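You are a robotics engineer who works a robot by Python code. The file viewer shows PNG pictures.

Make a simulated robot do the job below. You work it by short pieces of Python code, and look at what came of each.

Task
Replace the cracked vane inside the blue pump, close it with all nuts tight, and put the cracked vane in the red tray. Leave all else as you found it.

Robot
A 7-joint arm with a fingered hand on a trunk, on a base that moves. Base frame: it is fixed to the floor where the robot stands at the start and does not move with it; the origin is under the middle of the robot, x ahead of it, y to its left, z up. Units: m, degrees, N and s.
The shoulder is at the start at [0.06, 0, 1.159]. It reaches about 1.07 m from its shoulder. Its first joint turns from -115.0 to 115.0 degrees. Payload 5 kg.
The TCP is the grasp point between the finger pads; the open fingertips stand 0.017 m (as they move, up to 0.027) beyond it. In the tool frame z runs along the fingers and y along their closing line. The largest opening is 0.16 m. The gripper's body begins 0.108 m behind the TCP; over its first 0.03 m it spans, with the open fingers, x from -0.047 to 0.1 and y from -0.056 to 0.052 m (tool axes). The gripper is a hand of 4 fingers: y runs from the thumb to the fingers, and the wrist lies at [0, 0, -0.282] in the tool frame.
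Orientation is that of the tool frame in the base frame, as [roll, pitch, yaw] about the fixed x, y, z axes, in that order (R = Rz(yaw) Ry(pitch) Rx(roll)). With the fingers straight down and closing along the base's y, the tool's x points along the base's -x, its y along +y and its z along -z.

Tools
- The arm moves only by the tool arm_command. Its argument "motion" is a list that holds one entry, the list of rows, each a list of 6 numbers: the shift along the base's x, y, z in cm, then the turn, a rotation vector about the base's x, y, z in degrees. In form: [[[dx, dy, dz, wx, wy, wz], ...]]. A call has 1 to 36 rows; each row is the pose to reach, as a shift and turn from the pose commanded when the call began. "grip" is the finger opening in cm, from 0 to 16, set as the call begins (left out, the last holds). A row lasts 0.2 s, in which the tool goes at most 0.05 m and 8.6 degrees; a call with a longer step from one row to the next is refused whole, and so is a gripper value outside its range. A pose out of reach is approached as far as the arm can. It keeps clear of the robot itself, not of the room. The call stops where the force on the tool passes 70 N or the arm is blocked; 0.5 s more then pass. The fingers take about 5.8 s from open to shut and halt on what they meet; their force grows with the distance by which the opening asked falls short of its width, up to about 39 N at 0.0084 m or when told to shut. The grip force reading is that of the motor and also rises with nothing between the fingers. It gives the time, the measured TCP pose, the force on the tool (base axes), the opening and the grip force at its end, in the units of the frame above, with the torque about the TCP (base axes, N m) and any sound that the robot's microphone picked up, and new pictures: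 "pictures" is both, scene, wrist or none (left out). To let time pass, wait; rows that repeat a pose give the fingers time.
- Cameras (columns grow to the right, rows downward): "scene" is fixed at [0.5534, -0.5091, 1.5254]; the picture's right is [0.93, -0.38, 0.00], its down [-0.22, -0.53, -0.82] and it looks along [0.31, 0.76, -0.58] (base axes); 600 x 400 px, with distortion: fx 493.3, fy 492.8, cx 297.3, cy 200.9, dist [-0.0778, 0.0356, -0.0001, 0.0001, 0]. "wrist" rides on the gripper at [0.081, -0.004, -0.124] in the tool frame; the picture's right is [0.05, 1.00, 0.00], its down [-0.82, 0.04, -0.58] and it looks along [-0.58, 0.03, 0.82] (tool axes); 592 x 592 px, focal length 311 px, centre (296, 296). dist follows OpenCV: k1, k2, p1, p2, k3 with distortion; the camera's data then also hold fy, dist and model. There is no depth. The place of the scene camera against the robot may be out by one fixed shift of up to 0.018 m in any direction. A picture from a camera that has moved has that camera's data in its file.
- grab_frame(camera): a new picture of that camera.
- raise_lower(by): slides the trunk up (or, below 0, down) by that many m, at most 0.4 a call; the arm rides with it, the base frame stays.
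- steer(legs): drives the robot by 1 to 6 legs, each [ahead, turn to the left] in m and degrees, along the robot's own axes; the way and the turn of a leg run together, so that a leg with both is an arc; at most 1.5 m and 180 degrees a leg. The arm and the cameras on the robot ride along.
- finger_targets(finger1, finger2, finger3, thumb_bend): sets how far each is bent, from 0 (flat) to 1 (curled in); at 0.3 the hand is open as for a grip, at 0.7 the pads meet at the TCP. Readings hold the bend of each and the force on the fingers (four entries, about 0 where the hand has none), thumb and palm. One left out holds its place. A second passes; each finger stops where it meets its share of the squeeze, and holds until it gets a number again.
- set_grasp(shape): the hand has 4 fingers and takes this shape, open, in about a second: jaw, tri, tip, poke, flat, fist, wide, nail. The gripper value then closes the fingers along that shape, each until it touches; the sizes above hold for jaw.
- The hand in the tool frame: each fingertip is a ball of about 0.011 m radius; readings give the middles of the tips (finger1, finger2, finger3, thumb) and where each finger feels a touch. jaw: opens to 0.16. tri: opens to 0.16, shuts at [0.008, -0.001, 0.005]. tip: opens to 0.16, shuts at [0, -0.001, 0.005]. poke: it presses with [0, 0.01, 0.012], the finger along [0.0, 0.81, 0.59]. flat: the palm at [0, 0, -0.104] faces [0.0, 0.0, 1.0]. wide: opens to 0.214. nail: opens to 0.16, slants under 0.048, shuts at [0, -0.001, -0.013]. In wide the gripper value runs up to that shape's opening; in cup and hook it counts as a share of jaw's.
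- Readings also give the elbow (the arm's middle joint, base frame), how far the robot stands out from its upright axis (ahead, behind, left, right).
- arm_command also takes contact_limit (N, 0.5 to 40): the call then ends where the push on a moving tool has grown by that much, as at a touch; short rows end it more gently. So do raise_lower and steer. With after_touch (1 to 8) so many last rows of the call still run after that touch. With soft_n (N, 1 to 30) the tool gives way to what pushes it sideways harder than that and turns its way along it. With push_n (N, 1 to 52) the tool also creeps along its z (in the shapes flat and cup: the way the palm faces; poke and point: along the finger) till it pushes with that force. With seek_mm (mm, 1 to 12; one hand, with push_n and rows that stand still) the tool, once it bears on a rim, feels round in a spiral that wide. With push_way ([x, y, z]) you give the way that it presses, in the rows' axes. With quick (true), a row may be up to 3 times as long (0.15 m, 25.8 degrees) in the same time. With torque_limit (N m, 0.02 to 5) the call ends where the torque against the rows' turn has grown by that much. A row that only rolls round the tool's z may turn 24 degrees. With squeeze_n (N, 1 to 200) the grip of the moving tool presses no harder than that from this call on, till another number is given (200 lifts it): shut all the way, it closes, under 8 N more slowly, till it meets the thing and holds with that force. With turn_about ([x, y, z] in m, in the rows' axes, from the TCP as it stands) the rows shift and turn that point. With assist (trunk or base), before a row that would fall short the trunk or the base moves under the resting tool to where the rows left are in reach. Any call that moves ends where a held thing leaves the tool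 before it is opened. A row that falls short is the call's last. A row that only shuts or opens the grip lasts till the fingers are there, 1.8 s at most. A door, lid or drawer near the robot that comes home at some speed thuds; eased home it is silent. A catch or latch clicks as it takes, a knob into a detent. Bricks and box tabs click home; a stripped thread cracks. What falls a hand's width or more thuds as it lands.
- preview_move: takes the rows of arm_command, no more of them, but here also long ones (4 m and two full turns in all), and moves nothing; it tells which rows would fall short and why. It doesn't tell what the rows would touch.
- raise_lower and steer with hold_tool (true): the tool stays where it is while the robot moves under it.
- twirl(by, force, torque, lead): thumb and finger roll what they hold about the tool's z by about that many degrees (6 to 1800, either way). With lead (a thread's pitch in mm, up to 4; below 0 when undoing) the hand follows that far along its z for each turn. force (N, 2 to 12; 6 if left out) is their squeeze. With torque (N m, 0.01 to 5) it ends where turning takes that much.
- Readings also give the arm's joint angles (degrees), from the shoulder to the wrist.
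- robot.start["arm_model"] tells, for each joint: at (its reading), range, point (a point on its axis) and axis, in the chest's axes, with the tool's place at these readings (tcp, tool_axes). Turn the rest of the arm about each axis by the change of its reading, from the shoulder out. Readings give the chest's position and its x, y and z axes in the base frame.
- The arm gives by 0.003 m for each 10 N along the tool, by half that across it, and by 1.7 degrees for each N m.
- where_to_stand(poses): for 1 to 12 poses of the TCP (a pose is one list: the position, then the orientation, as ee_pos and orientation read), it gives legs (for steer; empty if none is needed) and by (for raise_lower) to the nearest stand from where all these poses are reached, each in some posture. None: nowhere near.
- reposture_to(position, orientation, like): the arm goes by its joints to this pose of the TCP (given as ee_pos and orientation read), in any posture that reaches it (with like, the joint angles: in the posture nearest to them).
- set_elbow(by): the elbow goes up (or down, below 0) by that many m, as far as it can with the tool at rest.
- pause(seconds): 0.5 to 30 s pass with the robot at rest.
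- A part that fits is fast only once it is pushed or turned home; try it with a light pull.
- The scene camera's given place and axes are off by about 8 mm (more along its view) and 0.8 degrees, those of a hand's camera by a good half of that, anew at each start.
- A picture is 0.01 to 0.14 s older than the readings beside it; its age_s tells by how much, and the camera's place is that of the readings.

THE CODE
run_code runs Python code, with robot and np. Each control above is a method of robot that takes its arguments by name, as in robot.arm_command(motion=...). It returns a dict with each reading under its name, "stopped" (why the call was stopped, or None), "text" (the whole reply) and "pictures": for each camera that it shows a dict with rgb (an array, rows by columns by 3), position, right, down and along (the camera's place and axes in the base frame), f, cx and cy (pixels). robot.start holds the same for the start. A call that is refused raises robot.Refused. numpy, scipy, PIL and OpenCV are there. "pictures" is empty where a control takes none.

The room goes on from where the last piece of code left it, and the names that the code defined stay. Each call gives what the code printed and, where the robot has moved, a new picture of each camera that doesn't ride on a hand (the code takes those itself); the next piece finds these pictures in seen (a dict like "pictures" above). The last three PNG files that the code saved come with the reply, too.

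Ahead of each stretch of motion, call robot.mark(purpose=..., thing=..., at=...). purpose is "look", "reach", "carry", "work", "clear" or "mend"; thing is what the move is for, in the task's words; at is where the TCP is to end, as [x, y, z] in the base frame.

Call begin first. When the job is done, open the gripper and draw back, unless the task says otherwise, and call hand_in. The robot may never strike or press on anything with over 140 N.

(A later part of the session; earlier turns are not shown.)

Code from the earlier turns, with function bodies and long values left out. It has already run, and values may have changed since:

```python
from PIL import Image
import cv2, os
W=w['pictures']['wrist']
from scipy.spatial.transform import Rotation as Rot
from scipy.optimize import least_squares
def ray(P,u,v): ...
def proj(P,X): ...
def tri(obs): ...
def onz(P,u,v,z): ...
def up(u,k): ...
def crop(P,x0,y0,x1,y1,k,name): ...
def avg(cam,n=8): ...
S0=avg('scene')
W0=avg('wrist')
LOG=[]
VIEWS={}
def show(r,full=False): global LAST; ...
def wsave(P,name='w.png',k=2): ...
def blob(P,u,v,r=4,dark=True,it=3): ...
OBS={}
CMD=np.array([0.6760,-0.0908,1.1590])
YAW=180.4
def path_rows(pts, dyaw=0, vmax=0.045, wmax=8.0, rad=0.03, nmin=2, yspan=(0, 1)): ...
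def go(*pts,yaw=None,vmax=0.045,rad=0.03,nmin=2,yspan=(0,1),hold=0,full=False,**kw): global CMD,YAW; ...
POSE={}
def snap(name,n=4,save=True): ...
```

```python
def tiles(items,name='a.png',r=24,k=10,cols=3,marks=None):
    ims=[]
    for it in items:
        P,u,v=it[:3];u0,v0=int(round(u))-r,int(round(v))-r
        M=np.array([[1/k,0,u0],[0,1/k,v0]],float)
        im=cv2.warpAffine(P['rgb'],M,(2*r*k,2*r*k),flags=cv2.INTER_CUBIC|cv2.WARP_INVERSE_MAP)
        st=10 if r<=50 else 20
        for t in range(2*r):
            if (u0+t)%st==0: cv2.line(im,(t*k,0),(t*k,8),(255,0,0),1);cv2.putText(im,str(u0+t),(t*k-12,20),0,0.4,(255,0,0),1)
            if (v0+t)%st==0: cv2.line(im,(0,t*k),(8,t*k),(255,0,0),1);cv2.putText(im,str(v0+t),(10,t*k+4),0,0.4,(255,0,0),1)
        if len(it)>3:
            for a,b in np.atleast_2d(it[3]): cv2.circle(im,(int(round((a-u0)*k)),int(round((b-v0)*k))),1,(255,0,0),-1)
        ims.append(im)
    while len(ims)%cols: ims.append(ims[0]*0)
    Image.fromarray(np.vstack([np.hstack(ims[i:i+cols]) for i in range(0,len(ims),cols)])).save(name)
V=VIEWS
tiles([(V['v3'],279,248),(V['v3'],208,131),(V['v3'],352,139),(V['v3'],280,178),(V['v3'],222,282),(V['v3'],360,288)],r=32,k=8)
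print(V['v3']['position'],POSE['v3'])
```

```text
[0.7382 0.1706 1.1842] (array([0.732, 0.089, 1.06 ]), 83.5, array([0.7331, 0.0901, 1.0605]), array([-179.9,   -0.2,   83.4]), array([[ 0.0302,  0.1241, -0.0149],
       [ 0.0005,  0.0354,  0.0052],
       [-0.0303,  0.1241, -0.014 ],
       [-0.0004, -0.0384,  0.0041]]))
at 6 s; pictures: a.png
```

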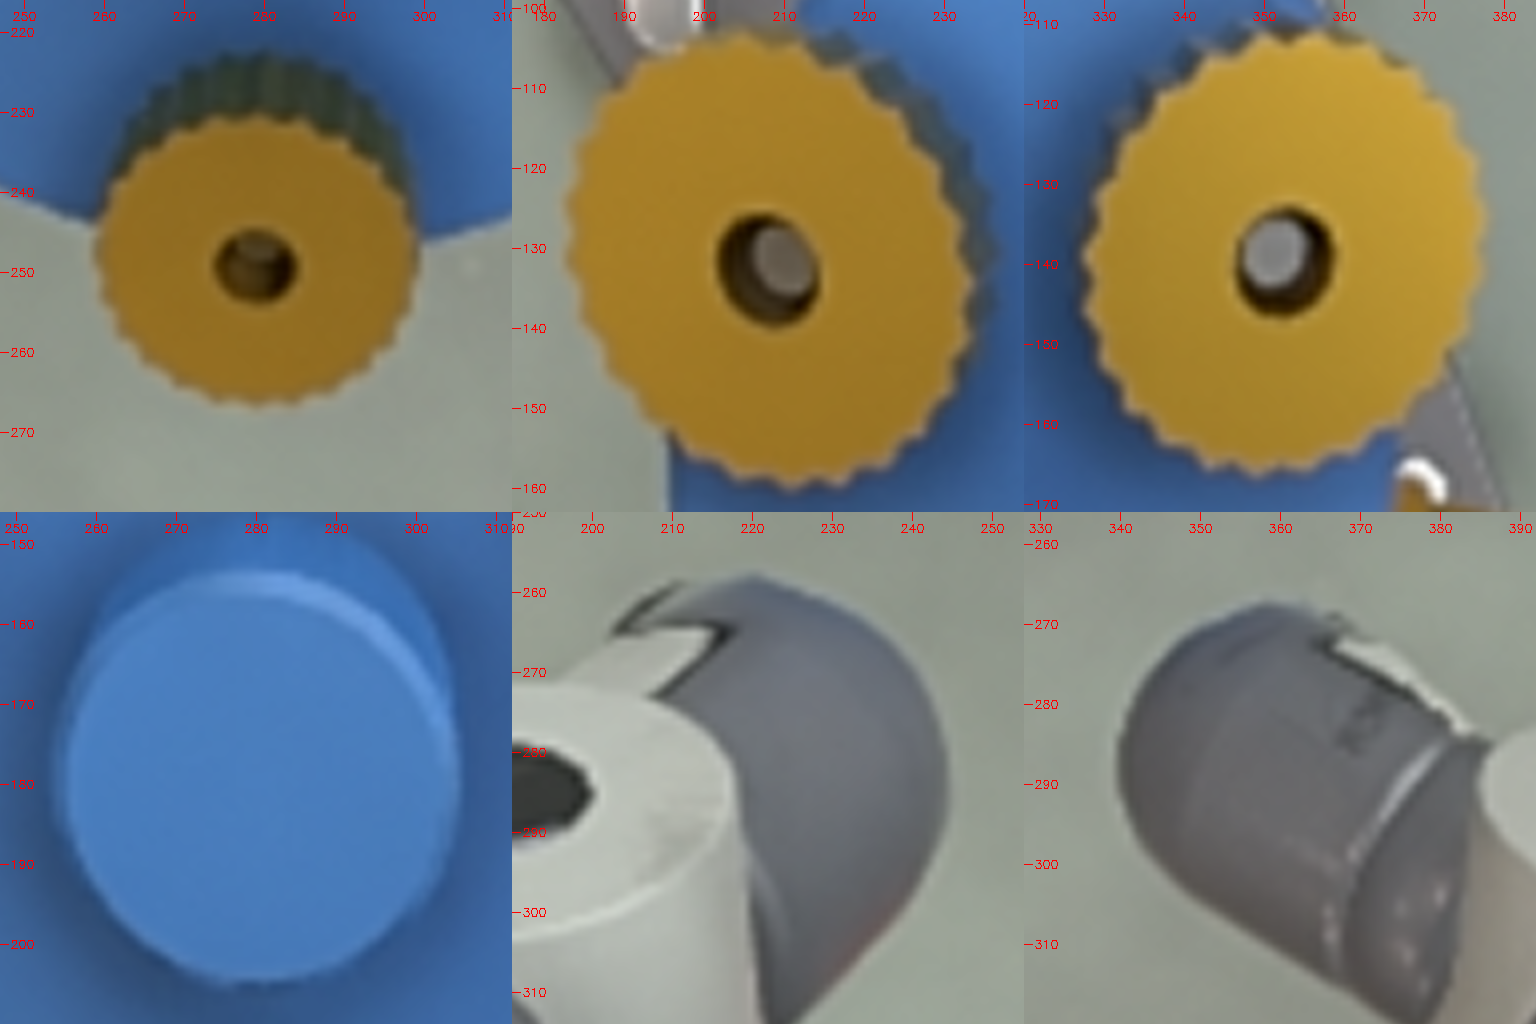

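```python
P=V['v3']
OBS['v3']={'A':(279.1,249.3),'B':(208.2,132.8),'C':(352.6,139.7),'s3':blob(P,195,100,8,False)}
TIPS=[(np.array([0.0003,0.0354,0.0055]),(362,289)),(np.array([0,-0.0384,0.0041]),(218,284.5))]
POSE['v0']=(np.array([0.4762,-0.0953,1.1586]),180.0,np.array(robot.start['ee_pos']),np.array(robot.start['orientation']),None)
def Rtool(yaw): return Rot.from_euler('xyz',[180,0,yaw],degrees=True).as_matrix()
def camR(P): return np.c_[P['right'],P['down'],P['along']]
def nominal():
    ks=[k for k in POSE]
    Rm=Rot.from_matrix([Rot.from_euler('xyz',POSE[k][3],degrees=True).as_matrix().T@camR(V[k]) for k in ks]).mean().as_matrix()
    tm=np.mean([Rot.from_euler('xyz',POSE[k][3],degrees=True).as_matrix().T@(V[k]['position']-POSE[k][2]) for k in ks],0)
    return Rm,tm
Rm0,tm_=nominal();print(tm_);tm0=np.array([0.081,-0.004,-0.1236])
def toolpose(k):
    # mean of the two independent readings of the tool's pose
    R1=Rot.from_euler('xyz',POSE[k][3],degrees=True).as_matrix();R2=camR(V[k])@Rm0.T
    R=Rot.from_matrix([R1,R2]).mean().as_matrix()
    return (POSE[k][2]+V[k]['position']-R2@tm0)/2,R
def mkcam(P,p,R,m):
    Rc=R@Rot.from_rotvec(m[3:]).as_matrix()@Rm0;Q=dict(P);Q.update(position=p+R@(tm0+m[:3]),right=Rc[:,0],down=Rc[:,1],along=Rc[:,2]);return Q
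EQZ=[('A','B'),('A','C'),('s1','s2'),('s1','s3')]
def BA(verbose=True,extra=None):
    global MOUNT,PT,CAM
    wv=[k for k in OBS if k[0]!='S'];sv=[k for k in OBS if k[0]=='S']
    names=sorted({n for k in OBS for n in OBS[k] if sum(n in OBS[j] for j in OBS)>1})
    X0=np.array([tri([(V[k],*OBS[k][n]) for k in OBS if n in OBS[k]])[0] for n in names]);tp={k:toolpose(k) for k in wv}
    def unpack(x):
        m=x[:6];s=x[6:12];d=x[12:12+6*len(wv)].reshape(-1,6);X=dict(zip(names,x[12+6*len(wv):].reshape(-1,3)));C={}
        for k,e in zip(wv,d): C[k]=mkcam(V[k],tp[k][0]+e[:3],Rot.from_rotvec(e[3:]).as_matrix()@tp[k][1],m);C[k]['tool']=(tp[k][0]+e[:3],Rot.from_rotvec(e[3:]).as_matrix()@tp[k][1])
        for k in sv:
            Rc=Rot.from_rotvec(s[3:]).as_matrix()@camR(V[k]);Q=dict(V[k]);Q.update(position=V[k]['position']+s[:3],right=Rc[:,0],down=Rc[:,1],along=Rc[:,2]);C[k]=Q
        return m,s,d,X,C
    def f(x):
        m,s,d,X,C=unpack(x);r=[m[:3]/0.003,m[3:]/np.radians(.4),s[:3]/0.012,s[3:]/np.radians(.7),d[:,:3].ravel()/0.0004,d[:,3:].ravel()/np.radians(.07)]
        for k in OBS:
            ns=[n for n in OBS[k] if n in X]
            if ns: r.append(((proj(C[k],[X[n] for n in ns])-np.array([OBS[k][n] for n in ns]))/np.array([[0.6 if n[0]=='s' else 0.3] for n in ns])).ravel())
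        T=mkcam(V['v3'],np.zeros(3),np.eye(3),m)
        for p,uv in TIPS:r.append((proj(T,p)[0]-uv)/1.5)
        r.append([(X[a][2]-X[b][2])/0.0002 for a,b in EQZ if a in X and b in X])
        if extra:r.append(extra(X,C))
        return np.concatenate(r)
    o=least_squares(f,np.r_[np.zeros(12+6*len(wv)),X0.ravel()],x_scale=1e-3)
    MOUNT,s,d,PT,CAM=unpack(o.x);sd=np.sqrt(np.diag(np.linalg.inv(o.jac.T@o.jac)))
    if verbose:
        print('chi2',round(2*o.cost,1),'dof',len(o.fun)-len(o.x),'mount mm',MOUNT[:3]*1e3,np.degrees(MOUNT[3:]),'sd',sd[:3]*1e3,'scene',s[:3]*1e3,np.degrees(s[3:]))
        for n,e in zip(names,sd[12+6*len(wv):].reshape(-1,3)):print(n,PT[n],np.round(e*1e3,2))
BA()
```

```text
[ 0.0808 -0.004  -0.1227]
chi2 10.4 dof 28 mount mm [ 6.4464  0.1401 -3.3007] [-0.0993  0.0204 -0.1976] sd [0.962  0.7144 1.2981] scene [ 1.8261 -3.9966 -0.0481] [-0.2396  0.3504  0.4537]
A [0.7238 0.0892 1.0097] [0.58 0.62 1.24]
B [0.6937 0.1569 1.0098] [0.76 0.84 1.24]
C [0.7674 0.1492 1.0097] [0.67 0.81 1.27]
s1 [0.7012 0.0502 0.858 ] [0.97 0.97 2.1 ]
s2 [0.8082 0.098  0.858 ] [1.22 1.16 2.11]
s3 [0.6487 0.1676 0.858 ] [1.06 1.14 2.1 ]
at 6 s; pictures: none, as the robot has not moved
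```

```python
def circ(c,r,n=72): t=np.linspace(0,2*np.pi,n,endpoint=False);return np.array(c)+r*np.c_[np.cos(t),np.sin(t),0*t]
PC=(PT['A']+PT['B']+PT['C'])/3;print(PC)
def radz(P,uvs,c,z): return np.round([np.linalg.norm(onz(P,u,v,z)[:2]-c[:2])*1e3 for u,v in uvs],1)
h=lambda L:[(up(u,2),up(v,2)) for u,v in L]
for z in (0.986,0.988,0.990,0.992,0.994):
    print(z,radz(CAM['v3'],h([(392,335),(560,133),(440,440),(690,440)]),PC,z),radz(CAM['v2'],h([(1010,412),(906,520),(1080,538)]),PC,z))
print('nut r',radz(CAM['v3'],[(258.7,247),(299.4,249),(279,266.7)],PT['A'],PT['A'][2]),'hole',radz(CAM['v3'],[(346.3,140),(359,139)],PT['C'],PT['C'][2]))
print('knob',tri([(CAM['v3'],280.3,181.5),(CAM['v2'],513,262.5),(CAM['S'],252.6,220.2)]))
def model(P):
    L=[circ([*PC[:2],0.990],0.052),circ([*PC[:2],0.984],0.052),circ([*PC[:2],0.950],0.052),circ([*PC[:2],1.010],0.014)]
    for n in 'ABC':L+=[circ(PT[n],0.013,36),circ(PT[n]-[0,0,0.012],0.013,36)]
    return proj(P,np.vstack(L))
tiles([(V['v2'],500,245,model(CAM['v2'])),(V['S'],255,245,model(CAM['S']))],r=72,k=6,cols=2)
```

```text
[0.7283 0.1317 1.0097]
0.986 [52.7 50.9 53.6 52.9] [51.2 47.8 57.7]
0.988 [52.1 50.9 52.8 52.2] [52.2 48.7 55.6]
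0.99 [51.5 50.8 51.9 51.4] [53.3 49.6 53.5]
0.992 [50.9 50.8 51.  50.7] [54.4 50.6 51.4]
0.994 [50.4 50.7 50.2 50. ] [55.5 51.6 49.3]
nut r [12.9 12.8 12.6] hole [3.3 3.3]
knob (array([0.7281, 0.1314, 1.0126]), [0.0003, 0.0008, 0.0006])
at 6 s; pictures: a.png
```

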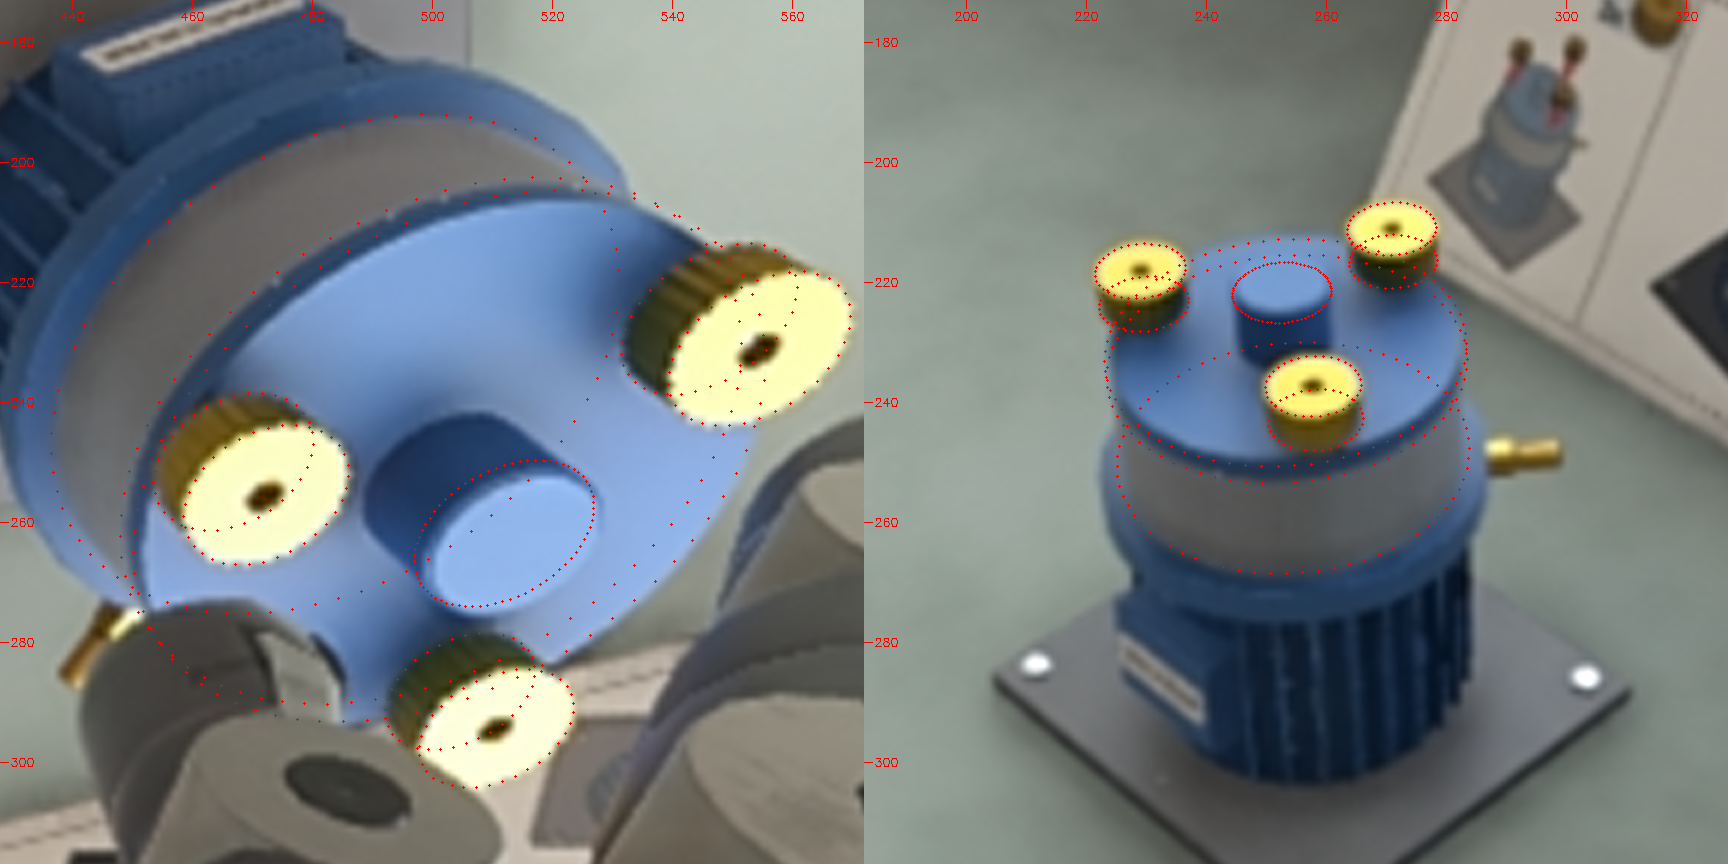

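```python
print(CAM['v3']['tool'])
CMD=CAM['v3']['tool'][0].copy()
def pinch_xy(c,yaw,off=-0.0005): return (np.array(c)-Rtool(yaw)@[0,off,0])[:2]
ZN=1.0103
tA=[*pinch_xy(PT['A'],83.5),ZN]
robot.mark(purpose='reach',thing='first nut',at=tA)
go([tA[0],tA[1],1.035],tA,vmax=0.02,grip=3.6)
snap('v4')
def cam(k):
    p,R=toolpose(k);C=mkcam(V[k],p,R,MOUNT);C['tool']=(p,R);return C
C=cam('v4');uv=proj(C,[PT[n] for n in 'ABC']);print(uv)
tiles([(C,*q,proj(C,np.vstack([circ(PT[n],0.013,36),circ(PT[n],0.0033,16)]))) for q,n in zip(uv,'ABC')],r=42,k=6)
```

```text
(array([0.7331, 0.0901, 1.0604]), array([[ 0.1154,  0.9933, -0.0006],
       [ 0.9933, -0.1154,  0.0037],
       [ 0.0036, -0.001 , -1.    ]]))
t 7.5 stop None pos [0.7236, 0.0878, 1.0117] ori [-179.9, -0.3, 83.5] F [0.6, 0.3, 5.2] T [0.08, 0.12, -0.02] w 0.0361 ff 0.1 [0.0, 0.9, 0.0, 0.1, 3.8, 0.0] tips [0.0001, 0.0269, 0.0063] [0.0, -0.0288, 0.0027] {'touch': [None, [0.0033, 0.0257, 0.0185], None, [0.0053, -0.0324, 0.018]], "joints allow a turn about the tool's z of": [180.0, -200.0]}
  read-cmd mm [-0.7 -1.3  1.4]
[[292.5529 287.2538]
 [201.1169 140.8675]
 [396.2621 150.8008]]
at 7 s; pictures: scene, w.png, a.png
```

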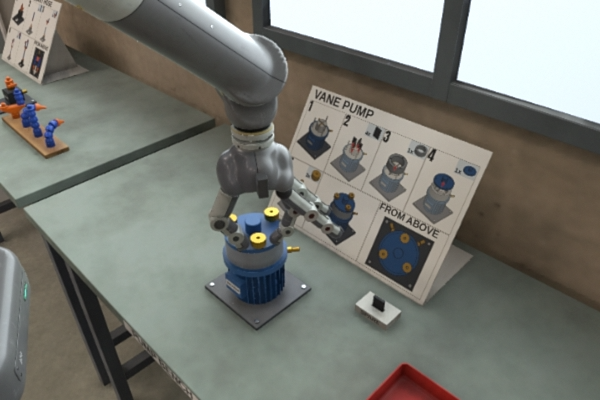

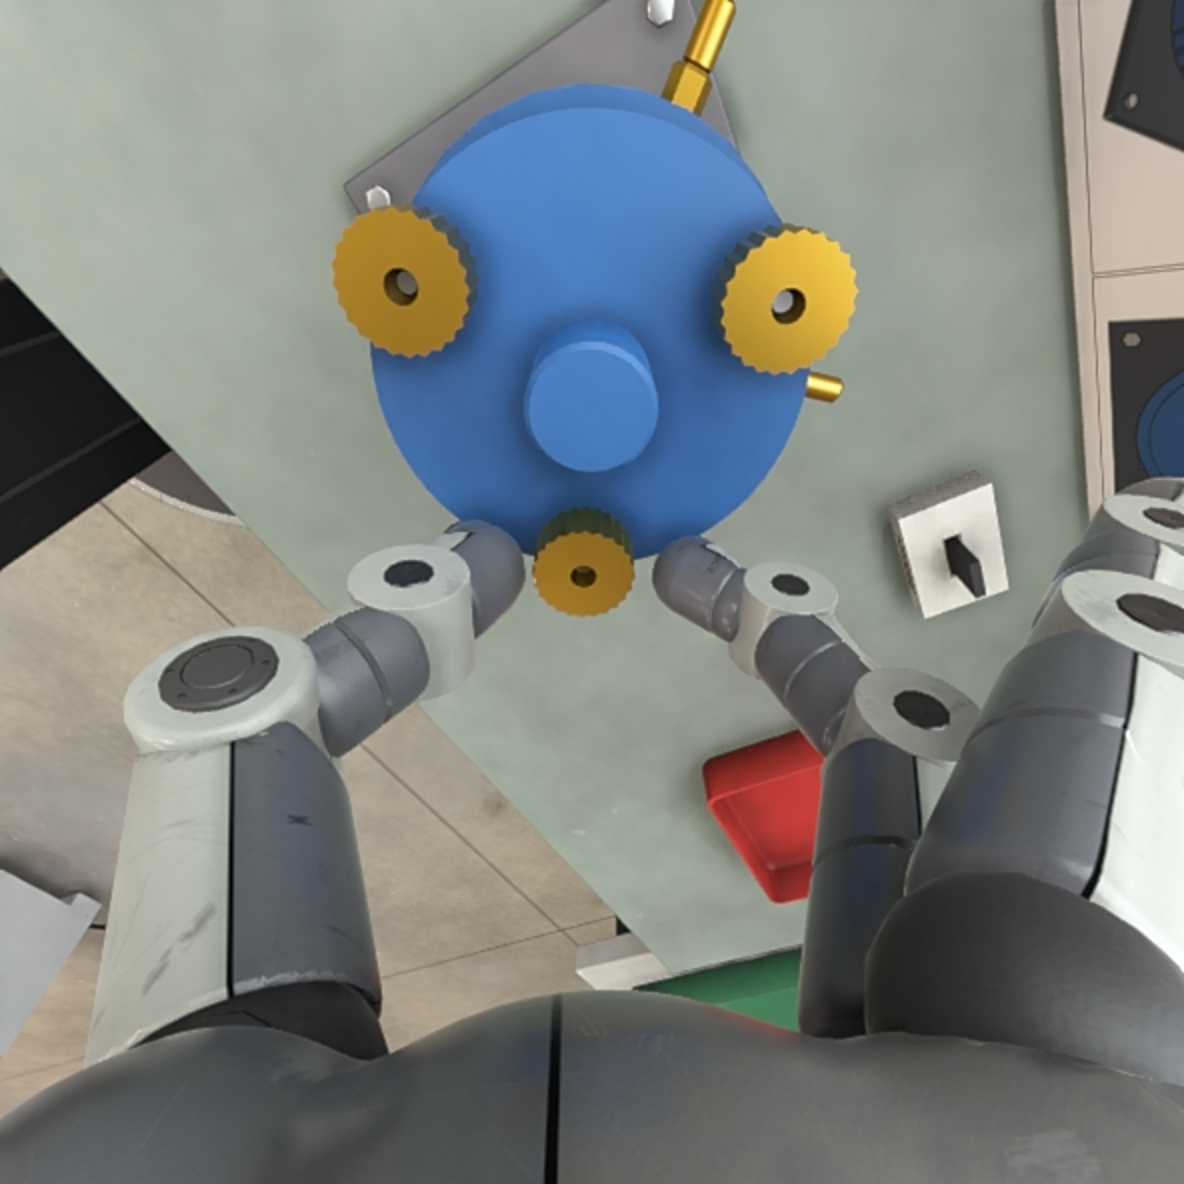

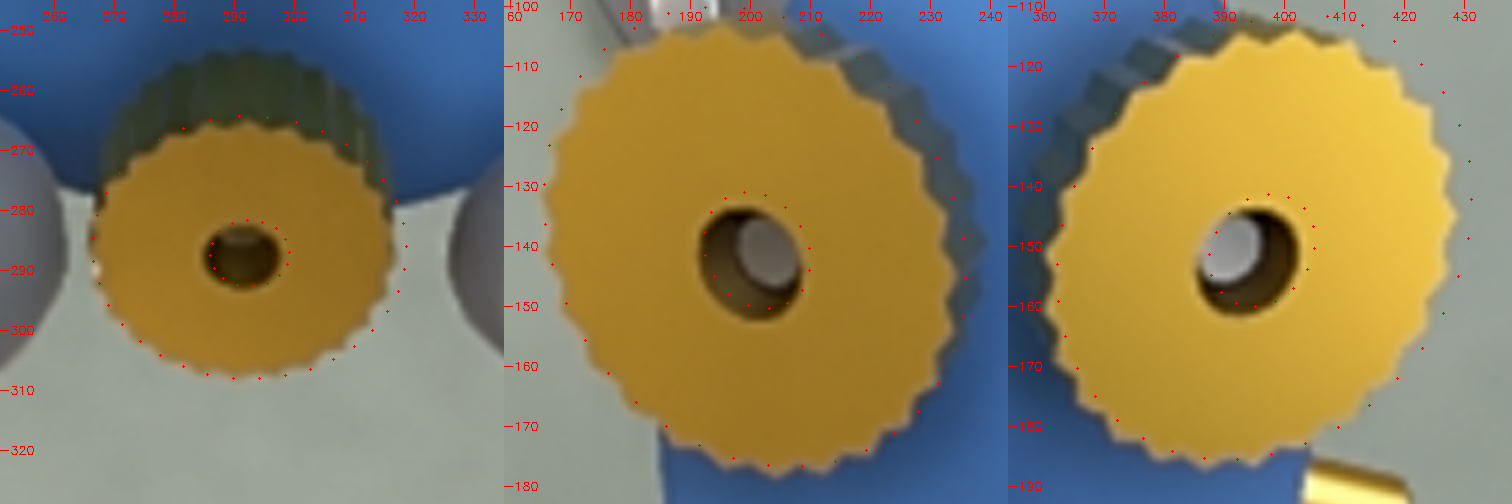

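```python
OBS['v4']={'A':(291.2,287.7),'B':(200.0,142.9),'C':(393.9,152.7)}
BA()
print(CAM['v4']['tool'][0],CMD)
robot.mark(purpose='work',thing='first nut',at=[tA[0],tA[1],1.015])
go([*CMD[:2],1.0128],nmin=1)
r=show(robot.twirl(by=-720,lead=-1.0),True)
snap('v5')
C=cam('v5');uv=proj(C,[PT[n] for n in 'ABC']);print(uv)
tiles([(C,*q,proj(C,np.vstack([circ(PT[n],0.013,36),circ(PT[n],0.0033,16)]))) for q,n in zip(uv,'ABC')],r=42,k=6)
```

```text
chi2 14.2 dof 34 mount mm [ 6.8469  0.2414 -3.7175] [-0.0382  0.0094 -0.2247] sd [0.9397 0.713  1.2516] scene [ 1.6154 -4.417   0.648 ] [-0.26    0.3523  0.4781]
A [0.7234 0.0892 1.0097] [0.51 0.58 1.15]
B [0.6932 0.1569 1.0098] [0.7  0.77 1.15]
C [0.7671 0.1492 1.0097] [0.62 0.74 1.17]
s1 [0.7008 0.05   0.858 ] [0.92 0.94 1.88]
s2 [0.8079 0.0979 0.858 ] [1.2  1.12 1.89]
s3 [0.6482 0.1675 0.858 ] [0.94 1.01 1.87]
[0.7243 0.0876 1.0119] [0.7243 0.0891 1.0103]
t 8.2 stop None pos [0.7241, 0.0884, 1.0135] ori [180.0, -0.3, 83.5] F [-0.6, 0.5, 2.5] T [-0.01, -0.05, -0.01] w 0.037 ff 0.1 [0.0, 1.5, 0.0, 0.1, 0.0, 0.1] tips [0.0006, 0.0291, 0.0073] [-0.0009, -0.0326, 0.0036] {'touch': [None, [0.0053, 0.0273, 0.0191], None, None], "joints allow a turn about the tool's z of": [180.0, -200.0]}
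  read-cmd mm [-0.2 -0.7  0.7]
t: 44.9
ee_pos: [0.7219, 0.0927, 1.029]
orientation: [178.3, 2.2, 102.5]
wrist_force: [1.0, -1.5, 0.0]
mean force: [0.6, 0.05, 0.72]
wrist_torque: [-0.01, -0.04, -0.01]
gripper_width: 0.0026
finger_force: 19.8
shape: tip
bend: [0.25, 0.68, 0.24, 0.7]
finger forces: [0.0, 16.6, 0.0, 0.0, 15.9, 0.1]
fingertips: [[0.0296, 0.0967, 0.0041], [-0.0006, 0.0141, 0.0076], [-0.0296, 0.0992, 0.003], [0.0, -0.0122, 0.004]]
touch: [-, [-0.0009, 0.0114, 0.0181], -, [-0.0066, -0.0133, 0.0181]]
joint angles: [2.4, 14.4, 16.4, 114.8, -23.8, 58.4, -9.0]
elbow: [0.3948, 0.01, 1.526]
trunk travel left (down, up): [-0.768, 0.222]
robot x, y, heading: [0.198, 0.001, 0.5]
stands out: [0.642, 0.302, 0.345, 0.345]
chest position: [0.2005, 0.0009, 1.1589]
chest axes: [[1.0, 0.0072, -0.0002], [-0.0072, 1.0, -0.0001], [0.0002, 0.0001, 1.0]]
fingers rolled: -128.0
strokes: 3
stopped: the grip shut on nothing
[[292.416  277.7119]
 [265.1215 129.6258]
 [416.2284 194.3696]]
at 45 s; pictures: scene, w.png, a.png
```

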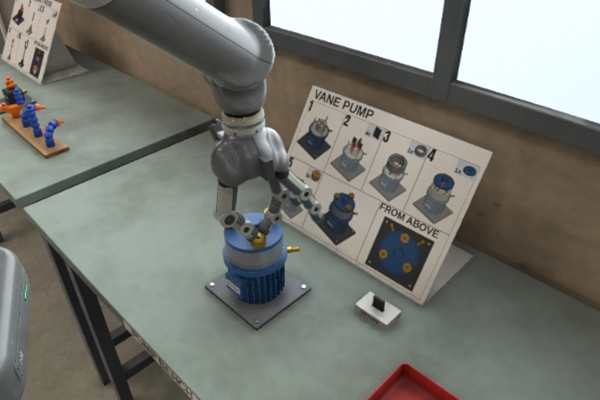

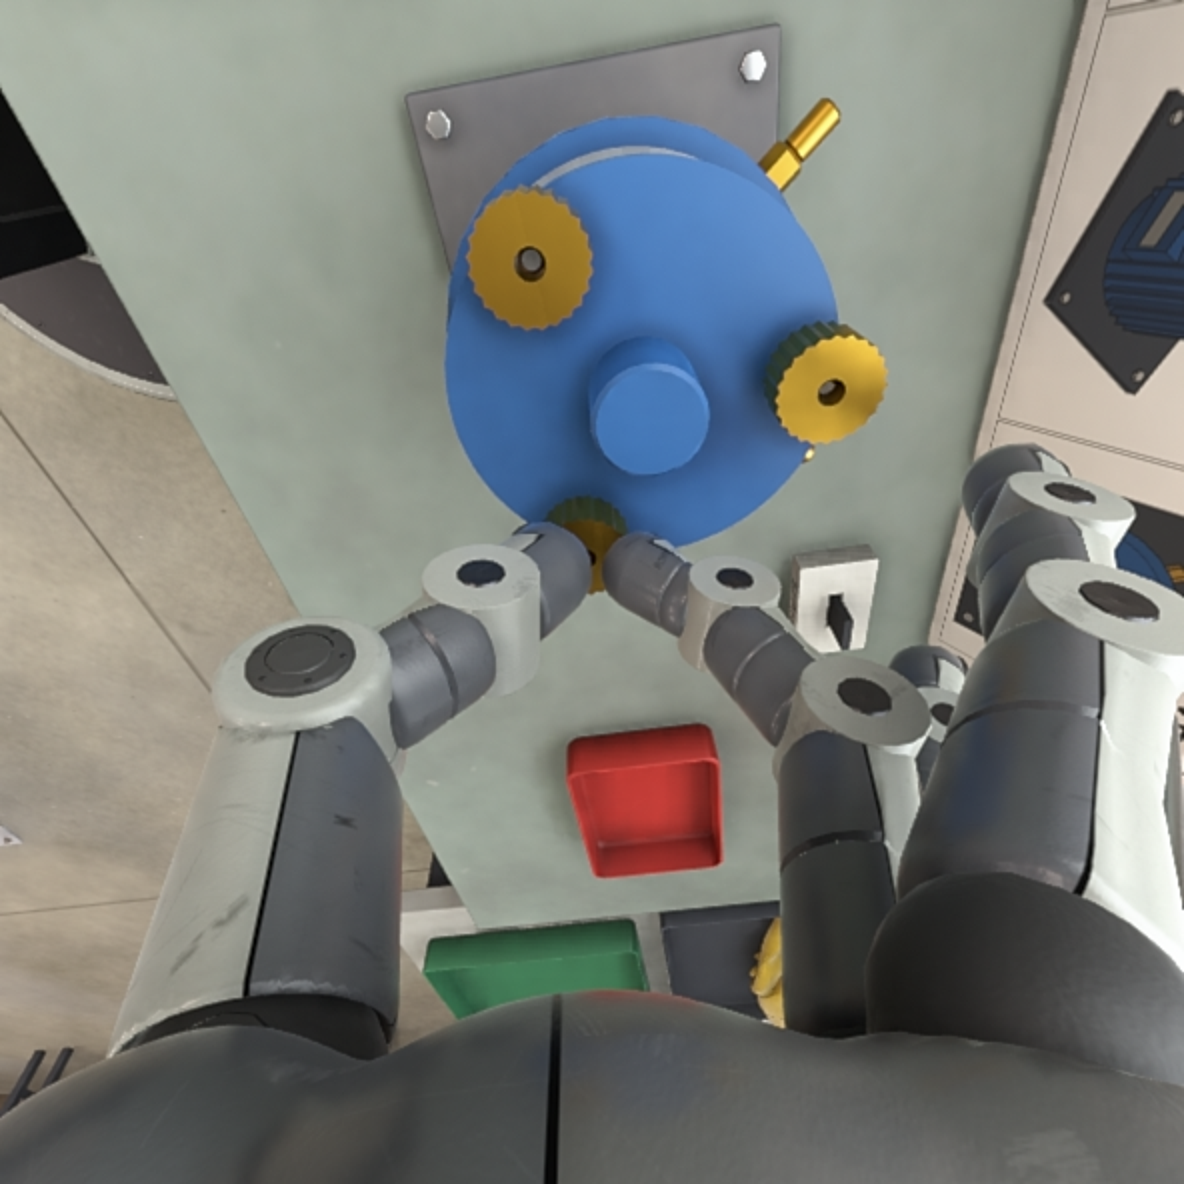

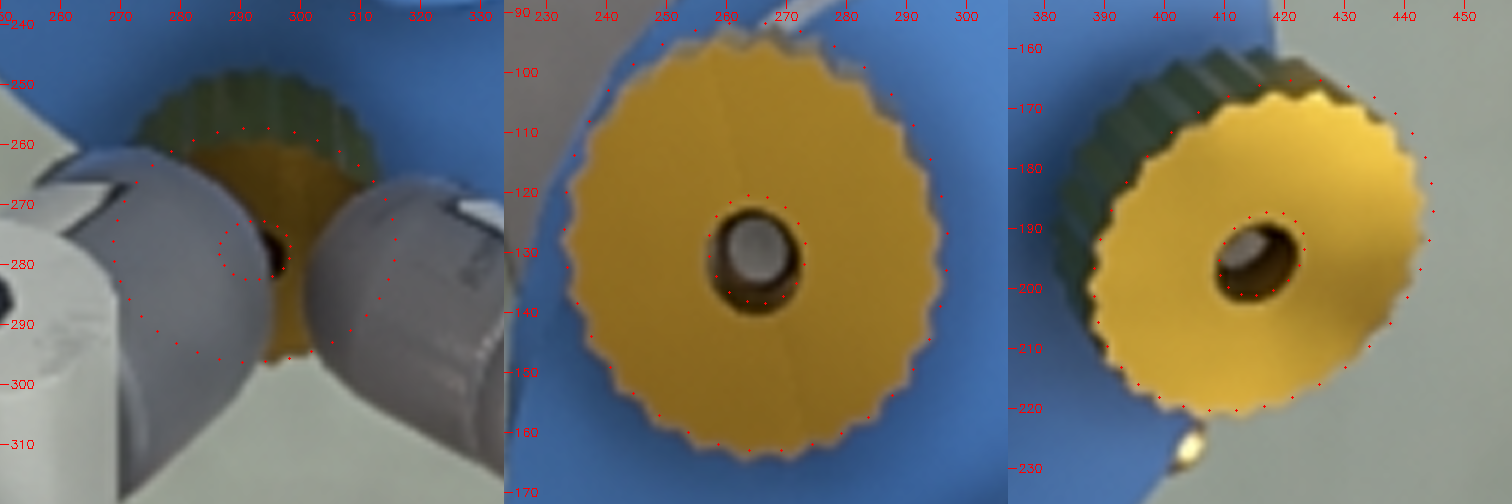

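```python
import time
T=mkcam(V['v3'],np.zeros(3),np.eye(3),MOUNT)
def onx(u,v,x): o,d=ray(T,u,v);return o+d*(x-o[0])/d[0]
for x in (0.012,0.015):
    print(x,'thumb j',onx(204,286,x),onx(174,289,x),onx(235,287,x),'j2',onx(109,336,x),'fing j',onx(395,292,x),onx(372,292,x),onx(419,296,x))
Sx=avg('scene');crop(Sx,200,150,340,290,8,'a.png')
print(tri([(CAM['v4'],203.3,141),(cam('v5'),265.3,129.7-1.8)]))
```

```text
0.012 thumb j [ 0.012  -0.039  -0.0153] [ 0.012  -0.0508 -0.0185] [ 0.012  -0.0258 -0.015 ] j2 [ 0.012  -0.0633 -0.0483] fing j [ 0.012   0.0449 -0.0132] [ 0.012   0.0343 -0.014 ] [ 0.012   0.0549 -0.0155]
0.015 thumb j [ 0.015  -0.0376 -0.0197] [ 0.015  -0.0489 -0.0229] [ 0.015  -0.0249 -0.0194] j2 [ 0.015  -0.061  -0.0514] fing j [ 0.015   0.0429 -0.0177] [ 0.015   0.0328 -0.0185] [ 0.015   0.0526 -0.0199]
(array([0.6931, 0.1566, 1.0044]), [0.0001, 0.0001])
at 45 s; pictures: a.png
```

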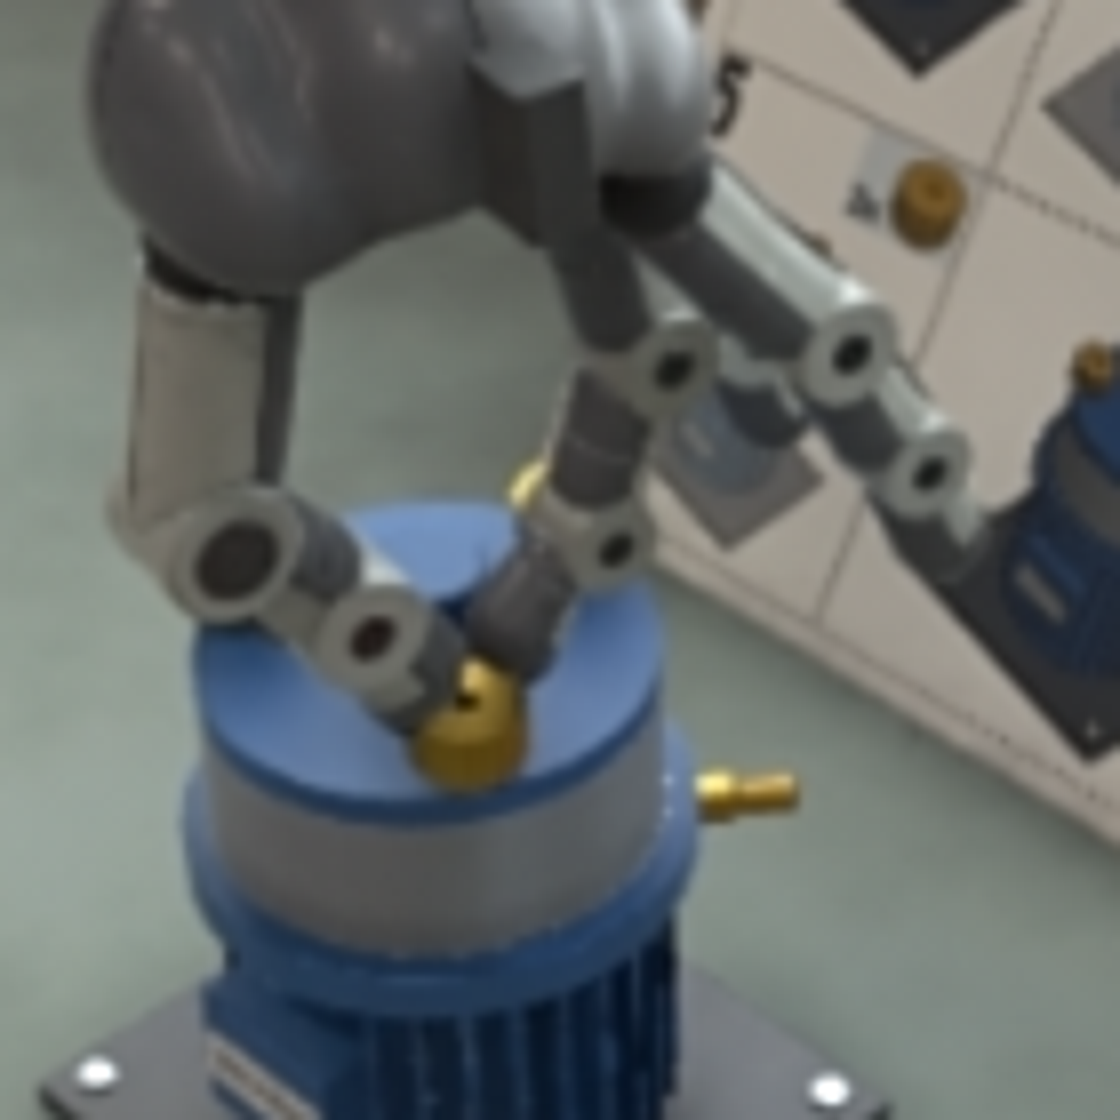

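```python
def go(*pts,yaw=None,vmax=0.045,rad=0.03,nmin=2,yspan=(0,1),hold=0,pre=0,full=False,Rcur=None,quiet=False,**kw):
    global CMD,YAW,LAST
    y1=YAW if yaw is None else yaw
    if Rcur is None: rv=np.array([0,0,y1-YAW])
    else: rv=Rot.from_matrix(Rtool(y1)@Rcur.T).as_rotvec(degrees=True)
    a=np.linalg.norm(rv)
    rows=path_rows([np.array(p)-CMD for p in pts],a,vmax,rad=rad,nmin=nmin,yspan=yspan)
    rows=[r[:3]+(rv*r[5]/max(a,1e-9)).tolist() for r in rows]
    rows=[[0]*6]*pre+rows+[rows[-1]]*hold
    r=robot.arm_command(motion=[rows],**kw)
    CMD=np.array(pts[-1],float);YAW=y1
    if quiet and not r['stopped']: keep(r);return r
    show(r,full)
    if r['stopped'] or 'push_n' in kw: print('!! commanded pose to be checked')
    print('  read-cmd mm',np.round((np.array(r['ee_pos'])-CMD)*1000,1))
    return r
def keep(r):
    global LAST
    LAST=r;LOG.append({k:v for k,v in r.items() if k!='pictures'});return r
OBS['v5']={'B':(264.7,131.6),'C':(415.3,195.9),'s3':blob(V['v5'],219,62,10,False)}
BA(False);p5,R5=CAM['v5']['tool'];print(p5,Rot.from_matrix(R5).as_euler('xyz',degrees=True),PT['A'])
CMD=p5.copy()
tA=[*pinch_xy(PT['A'],41),1.0135]
robot.mark(purpose='mend',thing='first nut',at=tA)
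go([tA[0],tA[1],1.034],yaw=41,Rcur=R5,grip=3.3,squeeze_n=15)
go(tA,vmax=0.008,contact_limit=6)
snap('v6')
```

```text
[0.7224 0.0934 1.0289] [178.2981   2.239  102.5062] [0.7235 0.089  1.0099]
t 47.7 stop None pos [0.7238, 0.0887, 1.0347] ori [179.8, 0.3, 40.9] F [-1.1, 0.0, 0.8] T [0.01, -0.01, 0.0] w 0.0345 ff 0.1 [0.0, 0.1, 0.1, 0.0, 0.0, 0.1] tips [0.0001, 0.0274, 0.0062] [-0.0002, -0.0289, 0.0039] {"joints allow a turn about the tool's z of": [130.0, -240.0]}
  read-cmd mm [-0.1  0.1  0.7]
t 48.9 stop None pos [0.7251, 0.0877, 1.0141] ori [179.9, 0.3, 40.9] F [-0.2, 0.0, -0.1] T [-0.03, -0.05, 0.0] w 0.0345 ff 0.1 [0.0, 0.0, 0.0, 0.0, 0.0, 0.0] tips [0.0001, 0.0274, 0.0062] [-0.0002, -0.0289, 0.0039] {"joints allow a turn about the tool's z of": [240.0, -250.0]}
  read-cmd mm [ 1.2 -0.9  0.6]
at 49 s; pictures: scene, w.png
```

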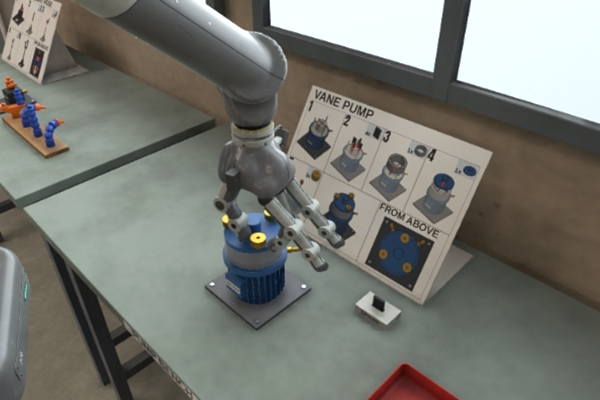

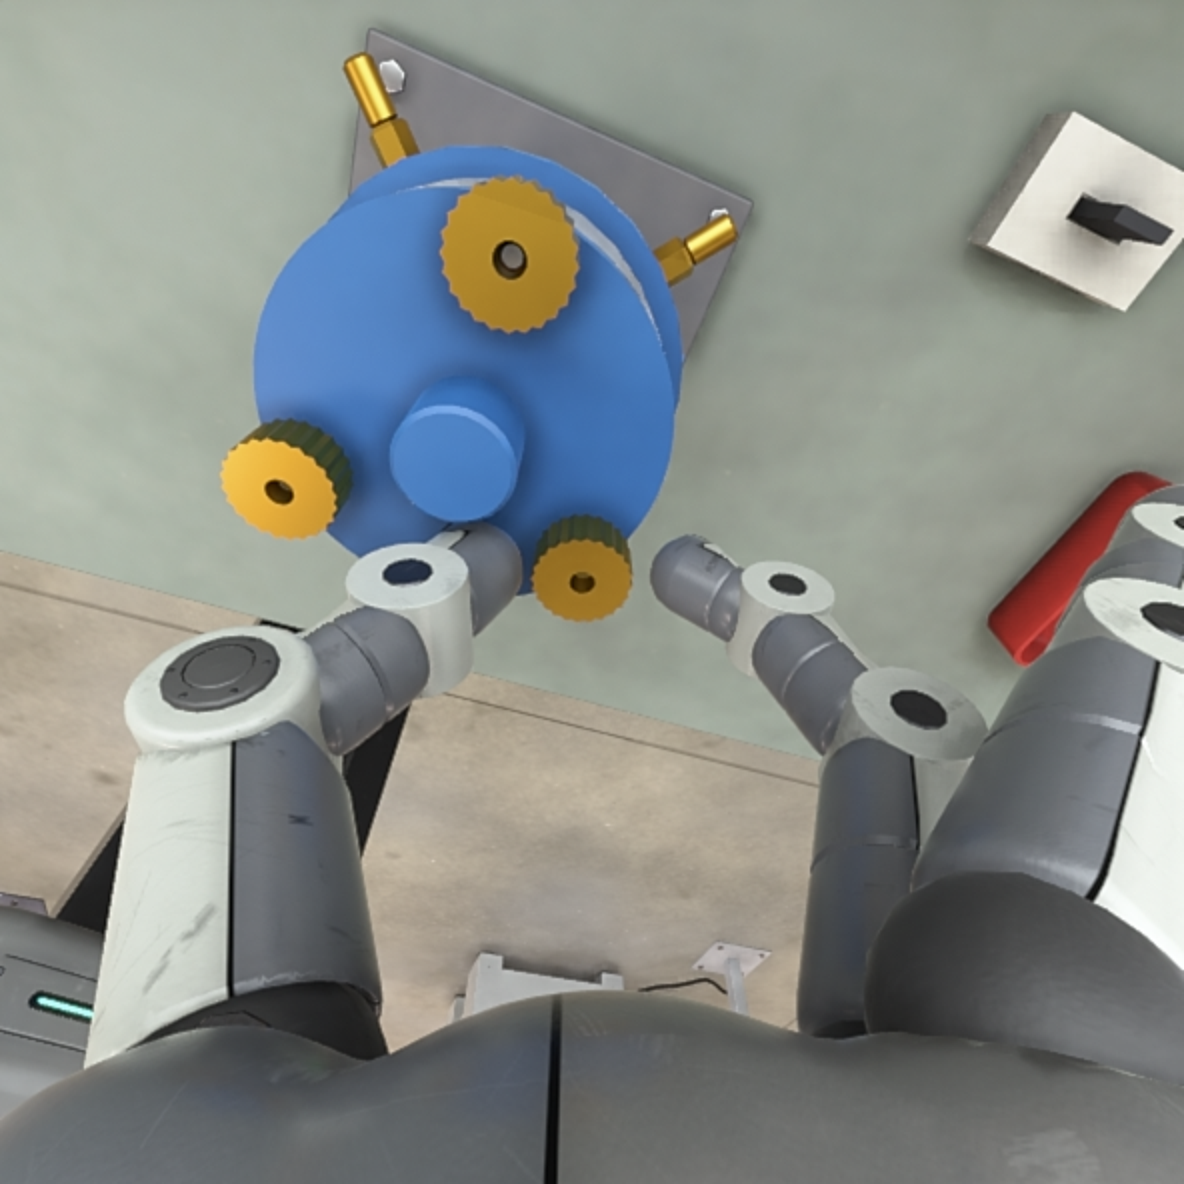

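```python
from scipy.ndimage import map_coordinates,gaussian_filter1d
def samp(P,X):
    uv=proj(P,X.reshape(-1,3));im=P['rgb'].astype(float)
    return np.stack([map_coordinates(im[...,c],[uv[:,1],uv[:,0]],order=1,mode='nearest') for c in range(3)],-1).reshape(*X.shape[:-1],3)
def fitcirc(P,c,r,w=0.0015,sign=0,it=4,n=72,arc=None,fixr=False,e1=(1,0,0),e2=(0,1,0)):
    # fit a circle in the plane through c (edges searched radially); sign +1: brighter outward
    c=np.array(c,float);t=np.linspace(0,2*np.pi,n,endpoint=False) if arc is None else np.radians(arc);E=np.array([e1,e2],float)
    D=np.c_[np.cos(t),np.sin(t)]
    for i in range(it):
        rr=np.linspace(max(r-w,1e-4),r+w,61);X=c+rr[None,:,None]*(D@E)[:,None,:]
        g=gaussian_filter1d(samp(P,X),max(0.0002/(rr[1]-rr[0]),1),axis=1,order=1,mode='nearest')
        g=np.linalg.norm(g,axis=2) if sign==0 else sign*(g[...,0]+0.3*g[...,1]-0.8*g[...,2])
        q=rr[g.argmax(1)][:,None]*D
        o=least_squares(lambda x:(np.linalg.norm(q-x[:2],axis=1)-(r if fixr else x[2]))*1e3,[0,0,r],loss='soft_l1' if i<it-1 else 'cauchy',f_scale=0.15,x_scale=1e-3)
        c=c+o.x[:2]@E;r=r if fixr else o.x[2];w=max(w*0.7,0.0008)
    return c,r,np.median(np.abs(o.fun))
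def hole(P,c):
    c1,r,e=fitcirc(P,c,0.0033,0.0025,sign=1);return tuple(proj(P,c1)[0]),c1,r,e
def phase(P,c):
    t=np.linspace(0,2*np.pi,720,endpoint=False);X=c+np.linspace(0.0122,0.013,5)[None,:,None]*np.c_[np.cos(t),np.sin(t),0*t][:,None,:]
    s=samp(P,X).mean(1);g=s[:,0]-s[:,2];F=np.fft.rfft(g);k=12+np.abs(F[12:40]).argmax();return int(k),round(float(np.degrees(-np.angle(F[k]))/k%(360/k)),1)
for k in ('v3','v4','v5','v6'):
    C=CAM[k] if k in CAM else cam(k)
    for n in 'ABC':
        if (k,n)==('v5','A'):continue
        uv,c1,r,e=hole(C,PT[n]);print(k,n,np.round(uv,2),c1,round(r*1e3,2),round(e,2),phase(C,c1))
        if k=='v6' and n=='A':continue
        OBS.setdefault(k,{})[n]=uv
BA();print(CAM['v6']['tool'][0],CMD,hole(CAM['v6'],PT['A'])[1])
```

```text
v3 A [278.81 249.25] [0.7234 0.089  1.0099] 3.15 0.09 (24, 9.0)
v3 B [208.07 132.83] [0.6934 0.1566 1.01  ] 3.2 0.06 (24, 9.0)
v3 C [352.41 139.8 ] [0.7671 0.1489 1.0099] 3.16 0.06 (24, 9.0)
v4 A [291.3  287.79] [0.7236 0.089  1.0099] 3.11 0.04 (24, 9.0)
v4 B [200.03 143.1 ] [0.6934 0.1565 1.01  ] 3.22 0.03 (24, 9.1)
v4 C [393.72 152.74] [0.7671 0.1489 1.0099] 3.2 0.05 (24, 9.0)
v5 B [264.59 131.81] [0.6934 0.1565 1.01  ] 3.22 0.03 (24, 9.1)
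v5 C [415.18 195.93] [0.7671 0.1488 1.0099] 3.16 0.05 (24, 8.3)
v6 A [290.6  290.89] [0.7234 0.088  1.0099] 3.14 0.04 (24, 7.7)
v6 B [139.2  245.62] [0.6932 0.156  1.01  ] 3.12 0.03 (24, 8.9)
v6 C [254.49 129.7 ] [0.7671 0.1482 1.0099] 3.21 0.03 (24, 8.2)
chi2 19.0 dof 44 mount mm [ 6.6028  0.1519 -3.6286] [-0.0258  0.0351 -0.2314] sd [0.6909 0.5714 1.1442] scene [ 1.3267 -3.9097  0.6981] [-0.3004  0.3412  0.4623]
A [0.7233 0.0888 1.0098] [0.39 0.41 0.99]
B [0.6931 0.1563 1.01  ] [0.53 0.59 0.99]
C [0.7668 0.1487 1.0098] [0.49 0.55 1.01]
s1 [0.7008 0.0498 0.8578] [0.85 0.85 1.67]
s2 [0.8078 0.0977 0.8578] [1.12 1.02 1.68]
s3 [0.6483 0.1673 0.8578] [0.77 0.87 1.66]
[0.7255 0.0887 1.0139] [0.7239 0.0886 1.0135] [0.7232 0.0885 1.0098]
at 49 s; pictures: none, as the robot has not moved
```

```python
CMD=CAM['v6']['tool'][0].copy()
def grip(g,rows=1,quiet=False,**kw):
    r=robot.arm_command(motion=[[[0]*6]*rows],grip=g,**kw)
    return keep(r) if quiet and not r['stopped'] else show(r)
def roll(c,y1,dz=0,step=22,quiet=False,off=-0.0003,**kw):
    global CMD,YAW
    n=int(np.ceil(abs(y1-YAW)/step));rows=[];e0=CMD[:2]-pinch_xy(c,YAW,off)
    for i in range(1,n+1):
        y=YAW+(y1-YAW)*i/n;p=np.r_[pinch_xy(c,y,off)+e0*(1-i/n),CMD[2]+dz*i/n]
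        rows.append([*(100*(p-CMD)).tolist(),0,0,float(y-YAW)])
    r=robot.arm_command(motion=[rows],**kw)
    if r['stopped']:
        y=YAW+((r['orientation'][2]-YAW+180)%360-180);f=(y-YAW)/(y1-YAW);CMD=CMD+(p-CMD)*f;YAW=y
    else: CMD=p;YAW=y1
    return keep(r) if quiet and not r['stopped'] else show(r)
tA=[*pinch_xy(PT['A'],41,-0.0003),1.0125]
robot.mark(purpose='work',thing='first nut',at=tA)
go(tA,nmin=1,hold=3,grip=1.8,squeeze_n=15)
snap('v7',save=False)
roll(PT['A'],126,dz=0.0002,step=12,torque_limit=0.8)
snap('v8')
for k in ('v7','v8'):
    C=cam(k)
    for n in 'ABC':
        uv,c1,r,e=hole(C,PT[n]);print(k,n,np.round(uv,2),c1,round(r*1e3,2),round(e,2),phase(C,c1))
tiles([(V['v7'],293,285),(V['v8'],293,285)],r=60,k=6,cols=2)
```

```text
t 50.2 stop None pos [0.7212, 0.0879, 1.0115] ori [179.9, 0.3, 40.9] F [0.0, 0.5, 1.7] T [0.09, 0.01, 0.0] w 0.0255 ff 15.2 [0.0, 11.7, 0.0, 0.0, 12.9, 0.0] tips [0.0003, 0.0205, 0.0046] [0.0, -0.0226, 0.0029] {'mean force': [0.39, 0.29, 2.09], 'touch': [None, [0.0009, 0.0126, 0.0052], None, [0.0005, -0.0149, 0.0061]], "joints allow a turn about the tool's z of": [240.0, -250.0]}
  read-cmd mm [-2.2 -0.6 -1. ]
t 52.2 stop None pos [0.7222, 0.0876, 1.0114] ori [179.9, 0.0, 126.3] F [4.2, -1.6, 0.5] T [0.0, -0.06, -0.02] w 0.0243 ff 15.3 [0.3, 13.2, 0.0, 0.0, 10.6, 0.0] tips [0.0002, 0.0208, 0.0041] [0.0, -0.0226, 0.0029] {'touch': [[0.028, 0.0842, -0.0002], [0.0002, 0.0125, 0.0052], None, [-0.0005, -0.0121, 0.0034]], "joints allow a turn about the tool's z of": [220.0, -160.0]}
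v7 A [293.75 288.87] [0.7224 0.0891 1.0098] 3.13 0.07 (24, 7.7)
v7 B [139.99 242.44] [0.6924 0.1567 1.01  ] 3.11 0.03 (24, 9.1)
v7 C [257.99 122.91] [0.766  0.1491 1.0098] 3.19 0.02 (24, 8.2)
v8 A [295.06 289.61] [0.7231 0.0888 1.0098] 3.03 0.05 (24, 2.8)
v8 B [348.03 128.98] [0.6929 0.1563 1.01  ] 3.18 0.03 (24, 9.1)
v8 C [448.24 255.7 ] [0.7663 0.1488 1.0098] 2.99 0.03 (24, 8.4)
at 52 s; pictures: scene, w.png, a.png
```

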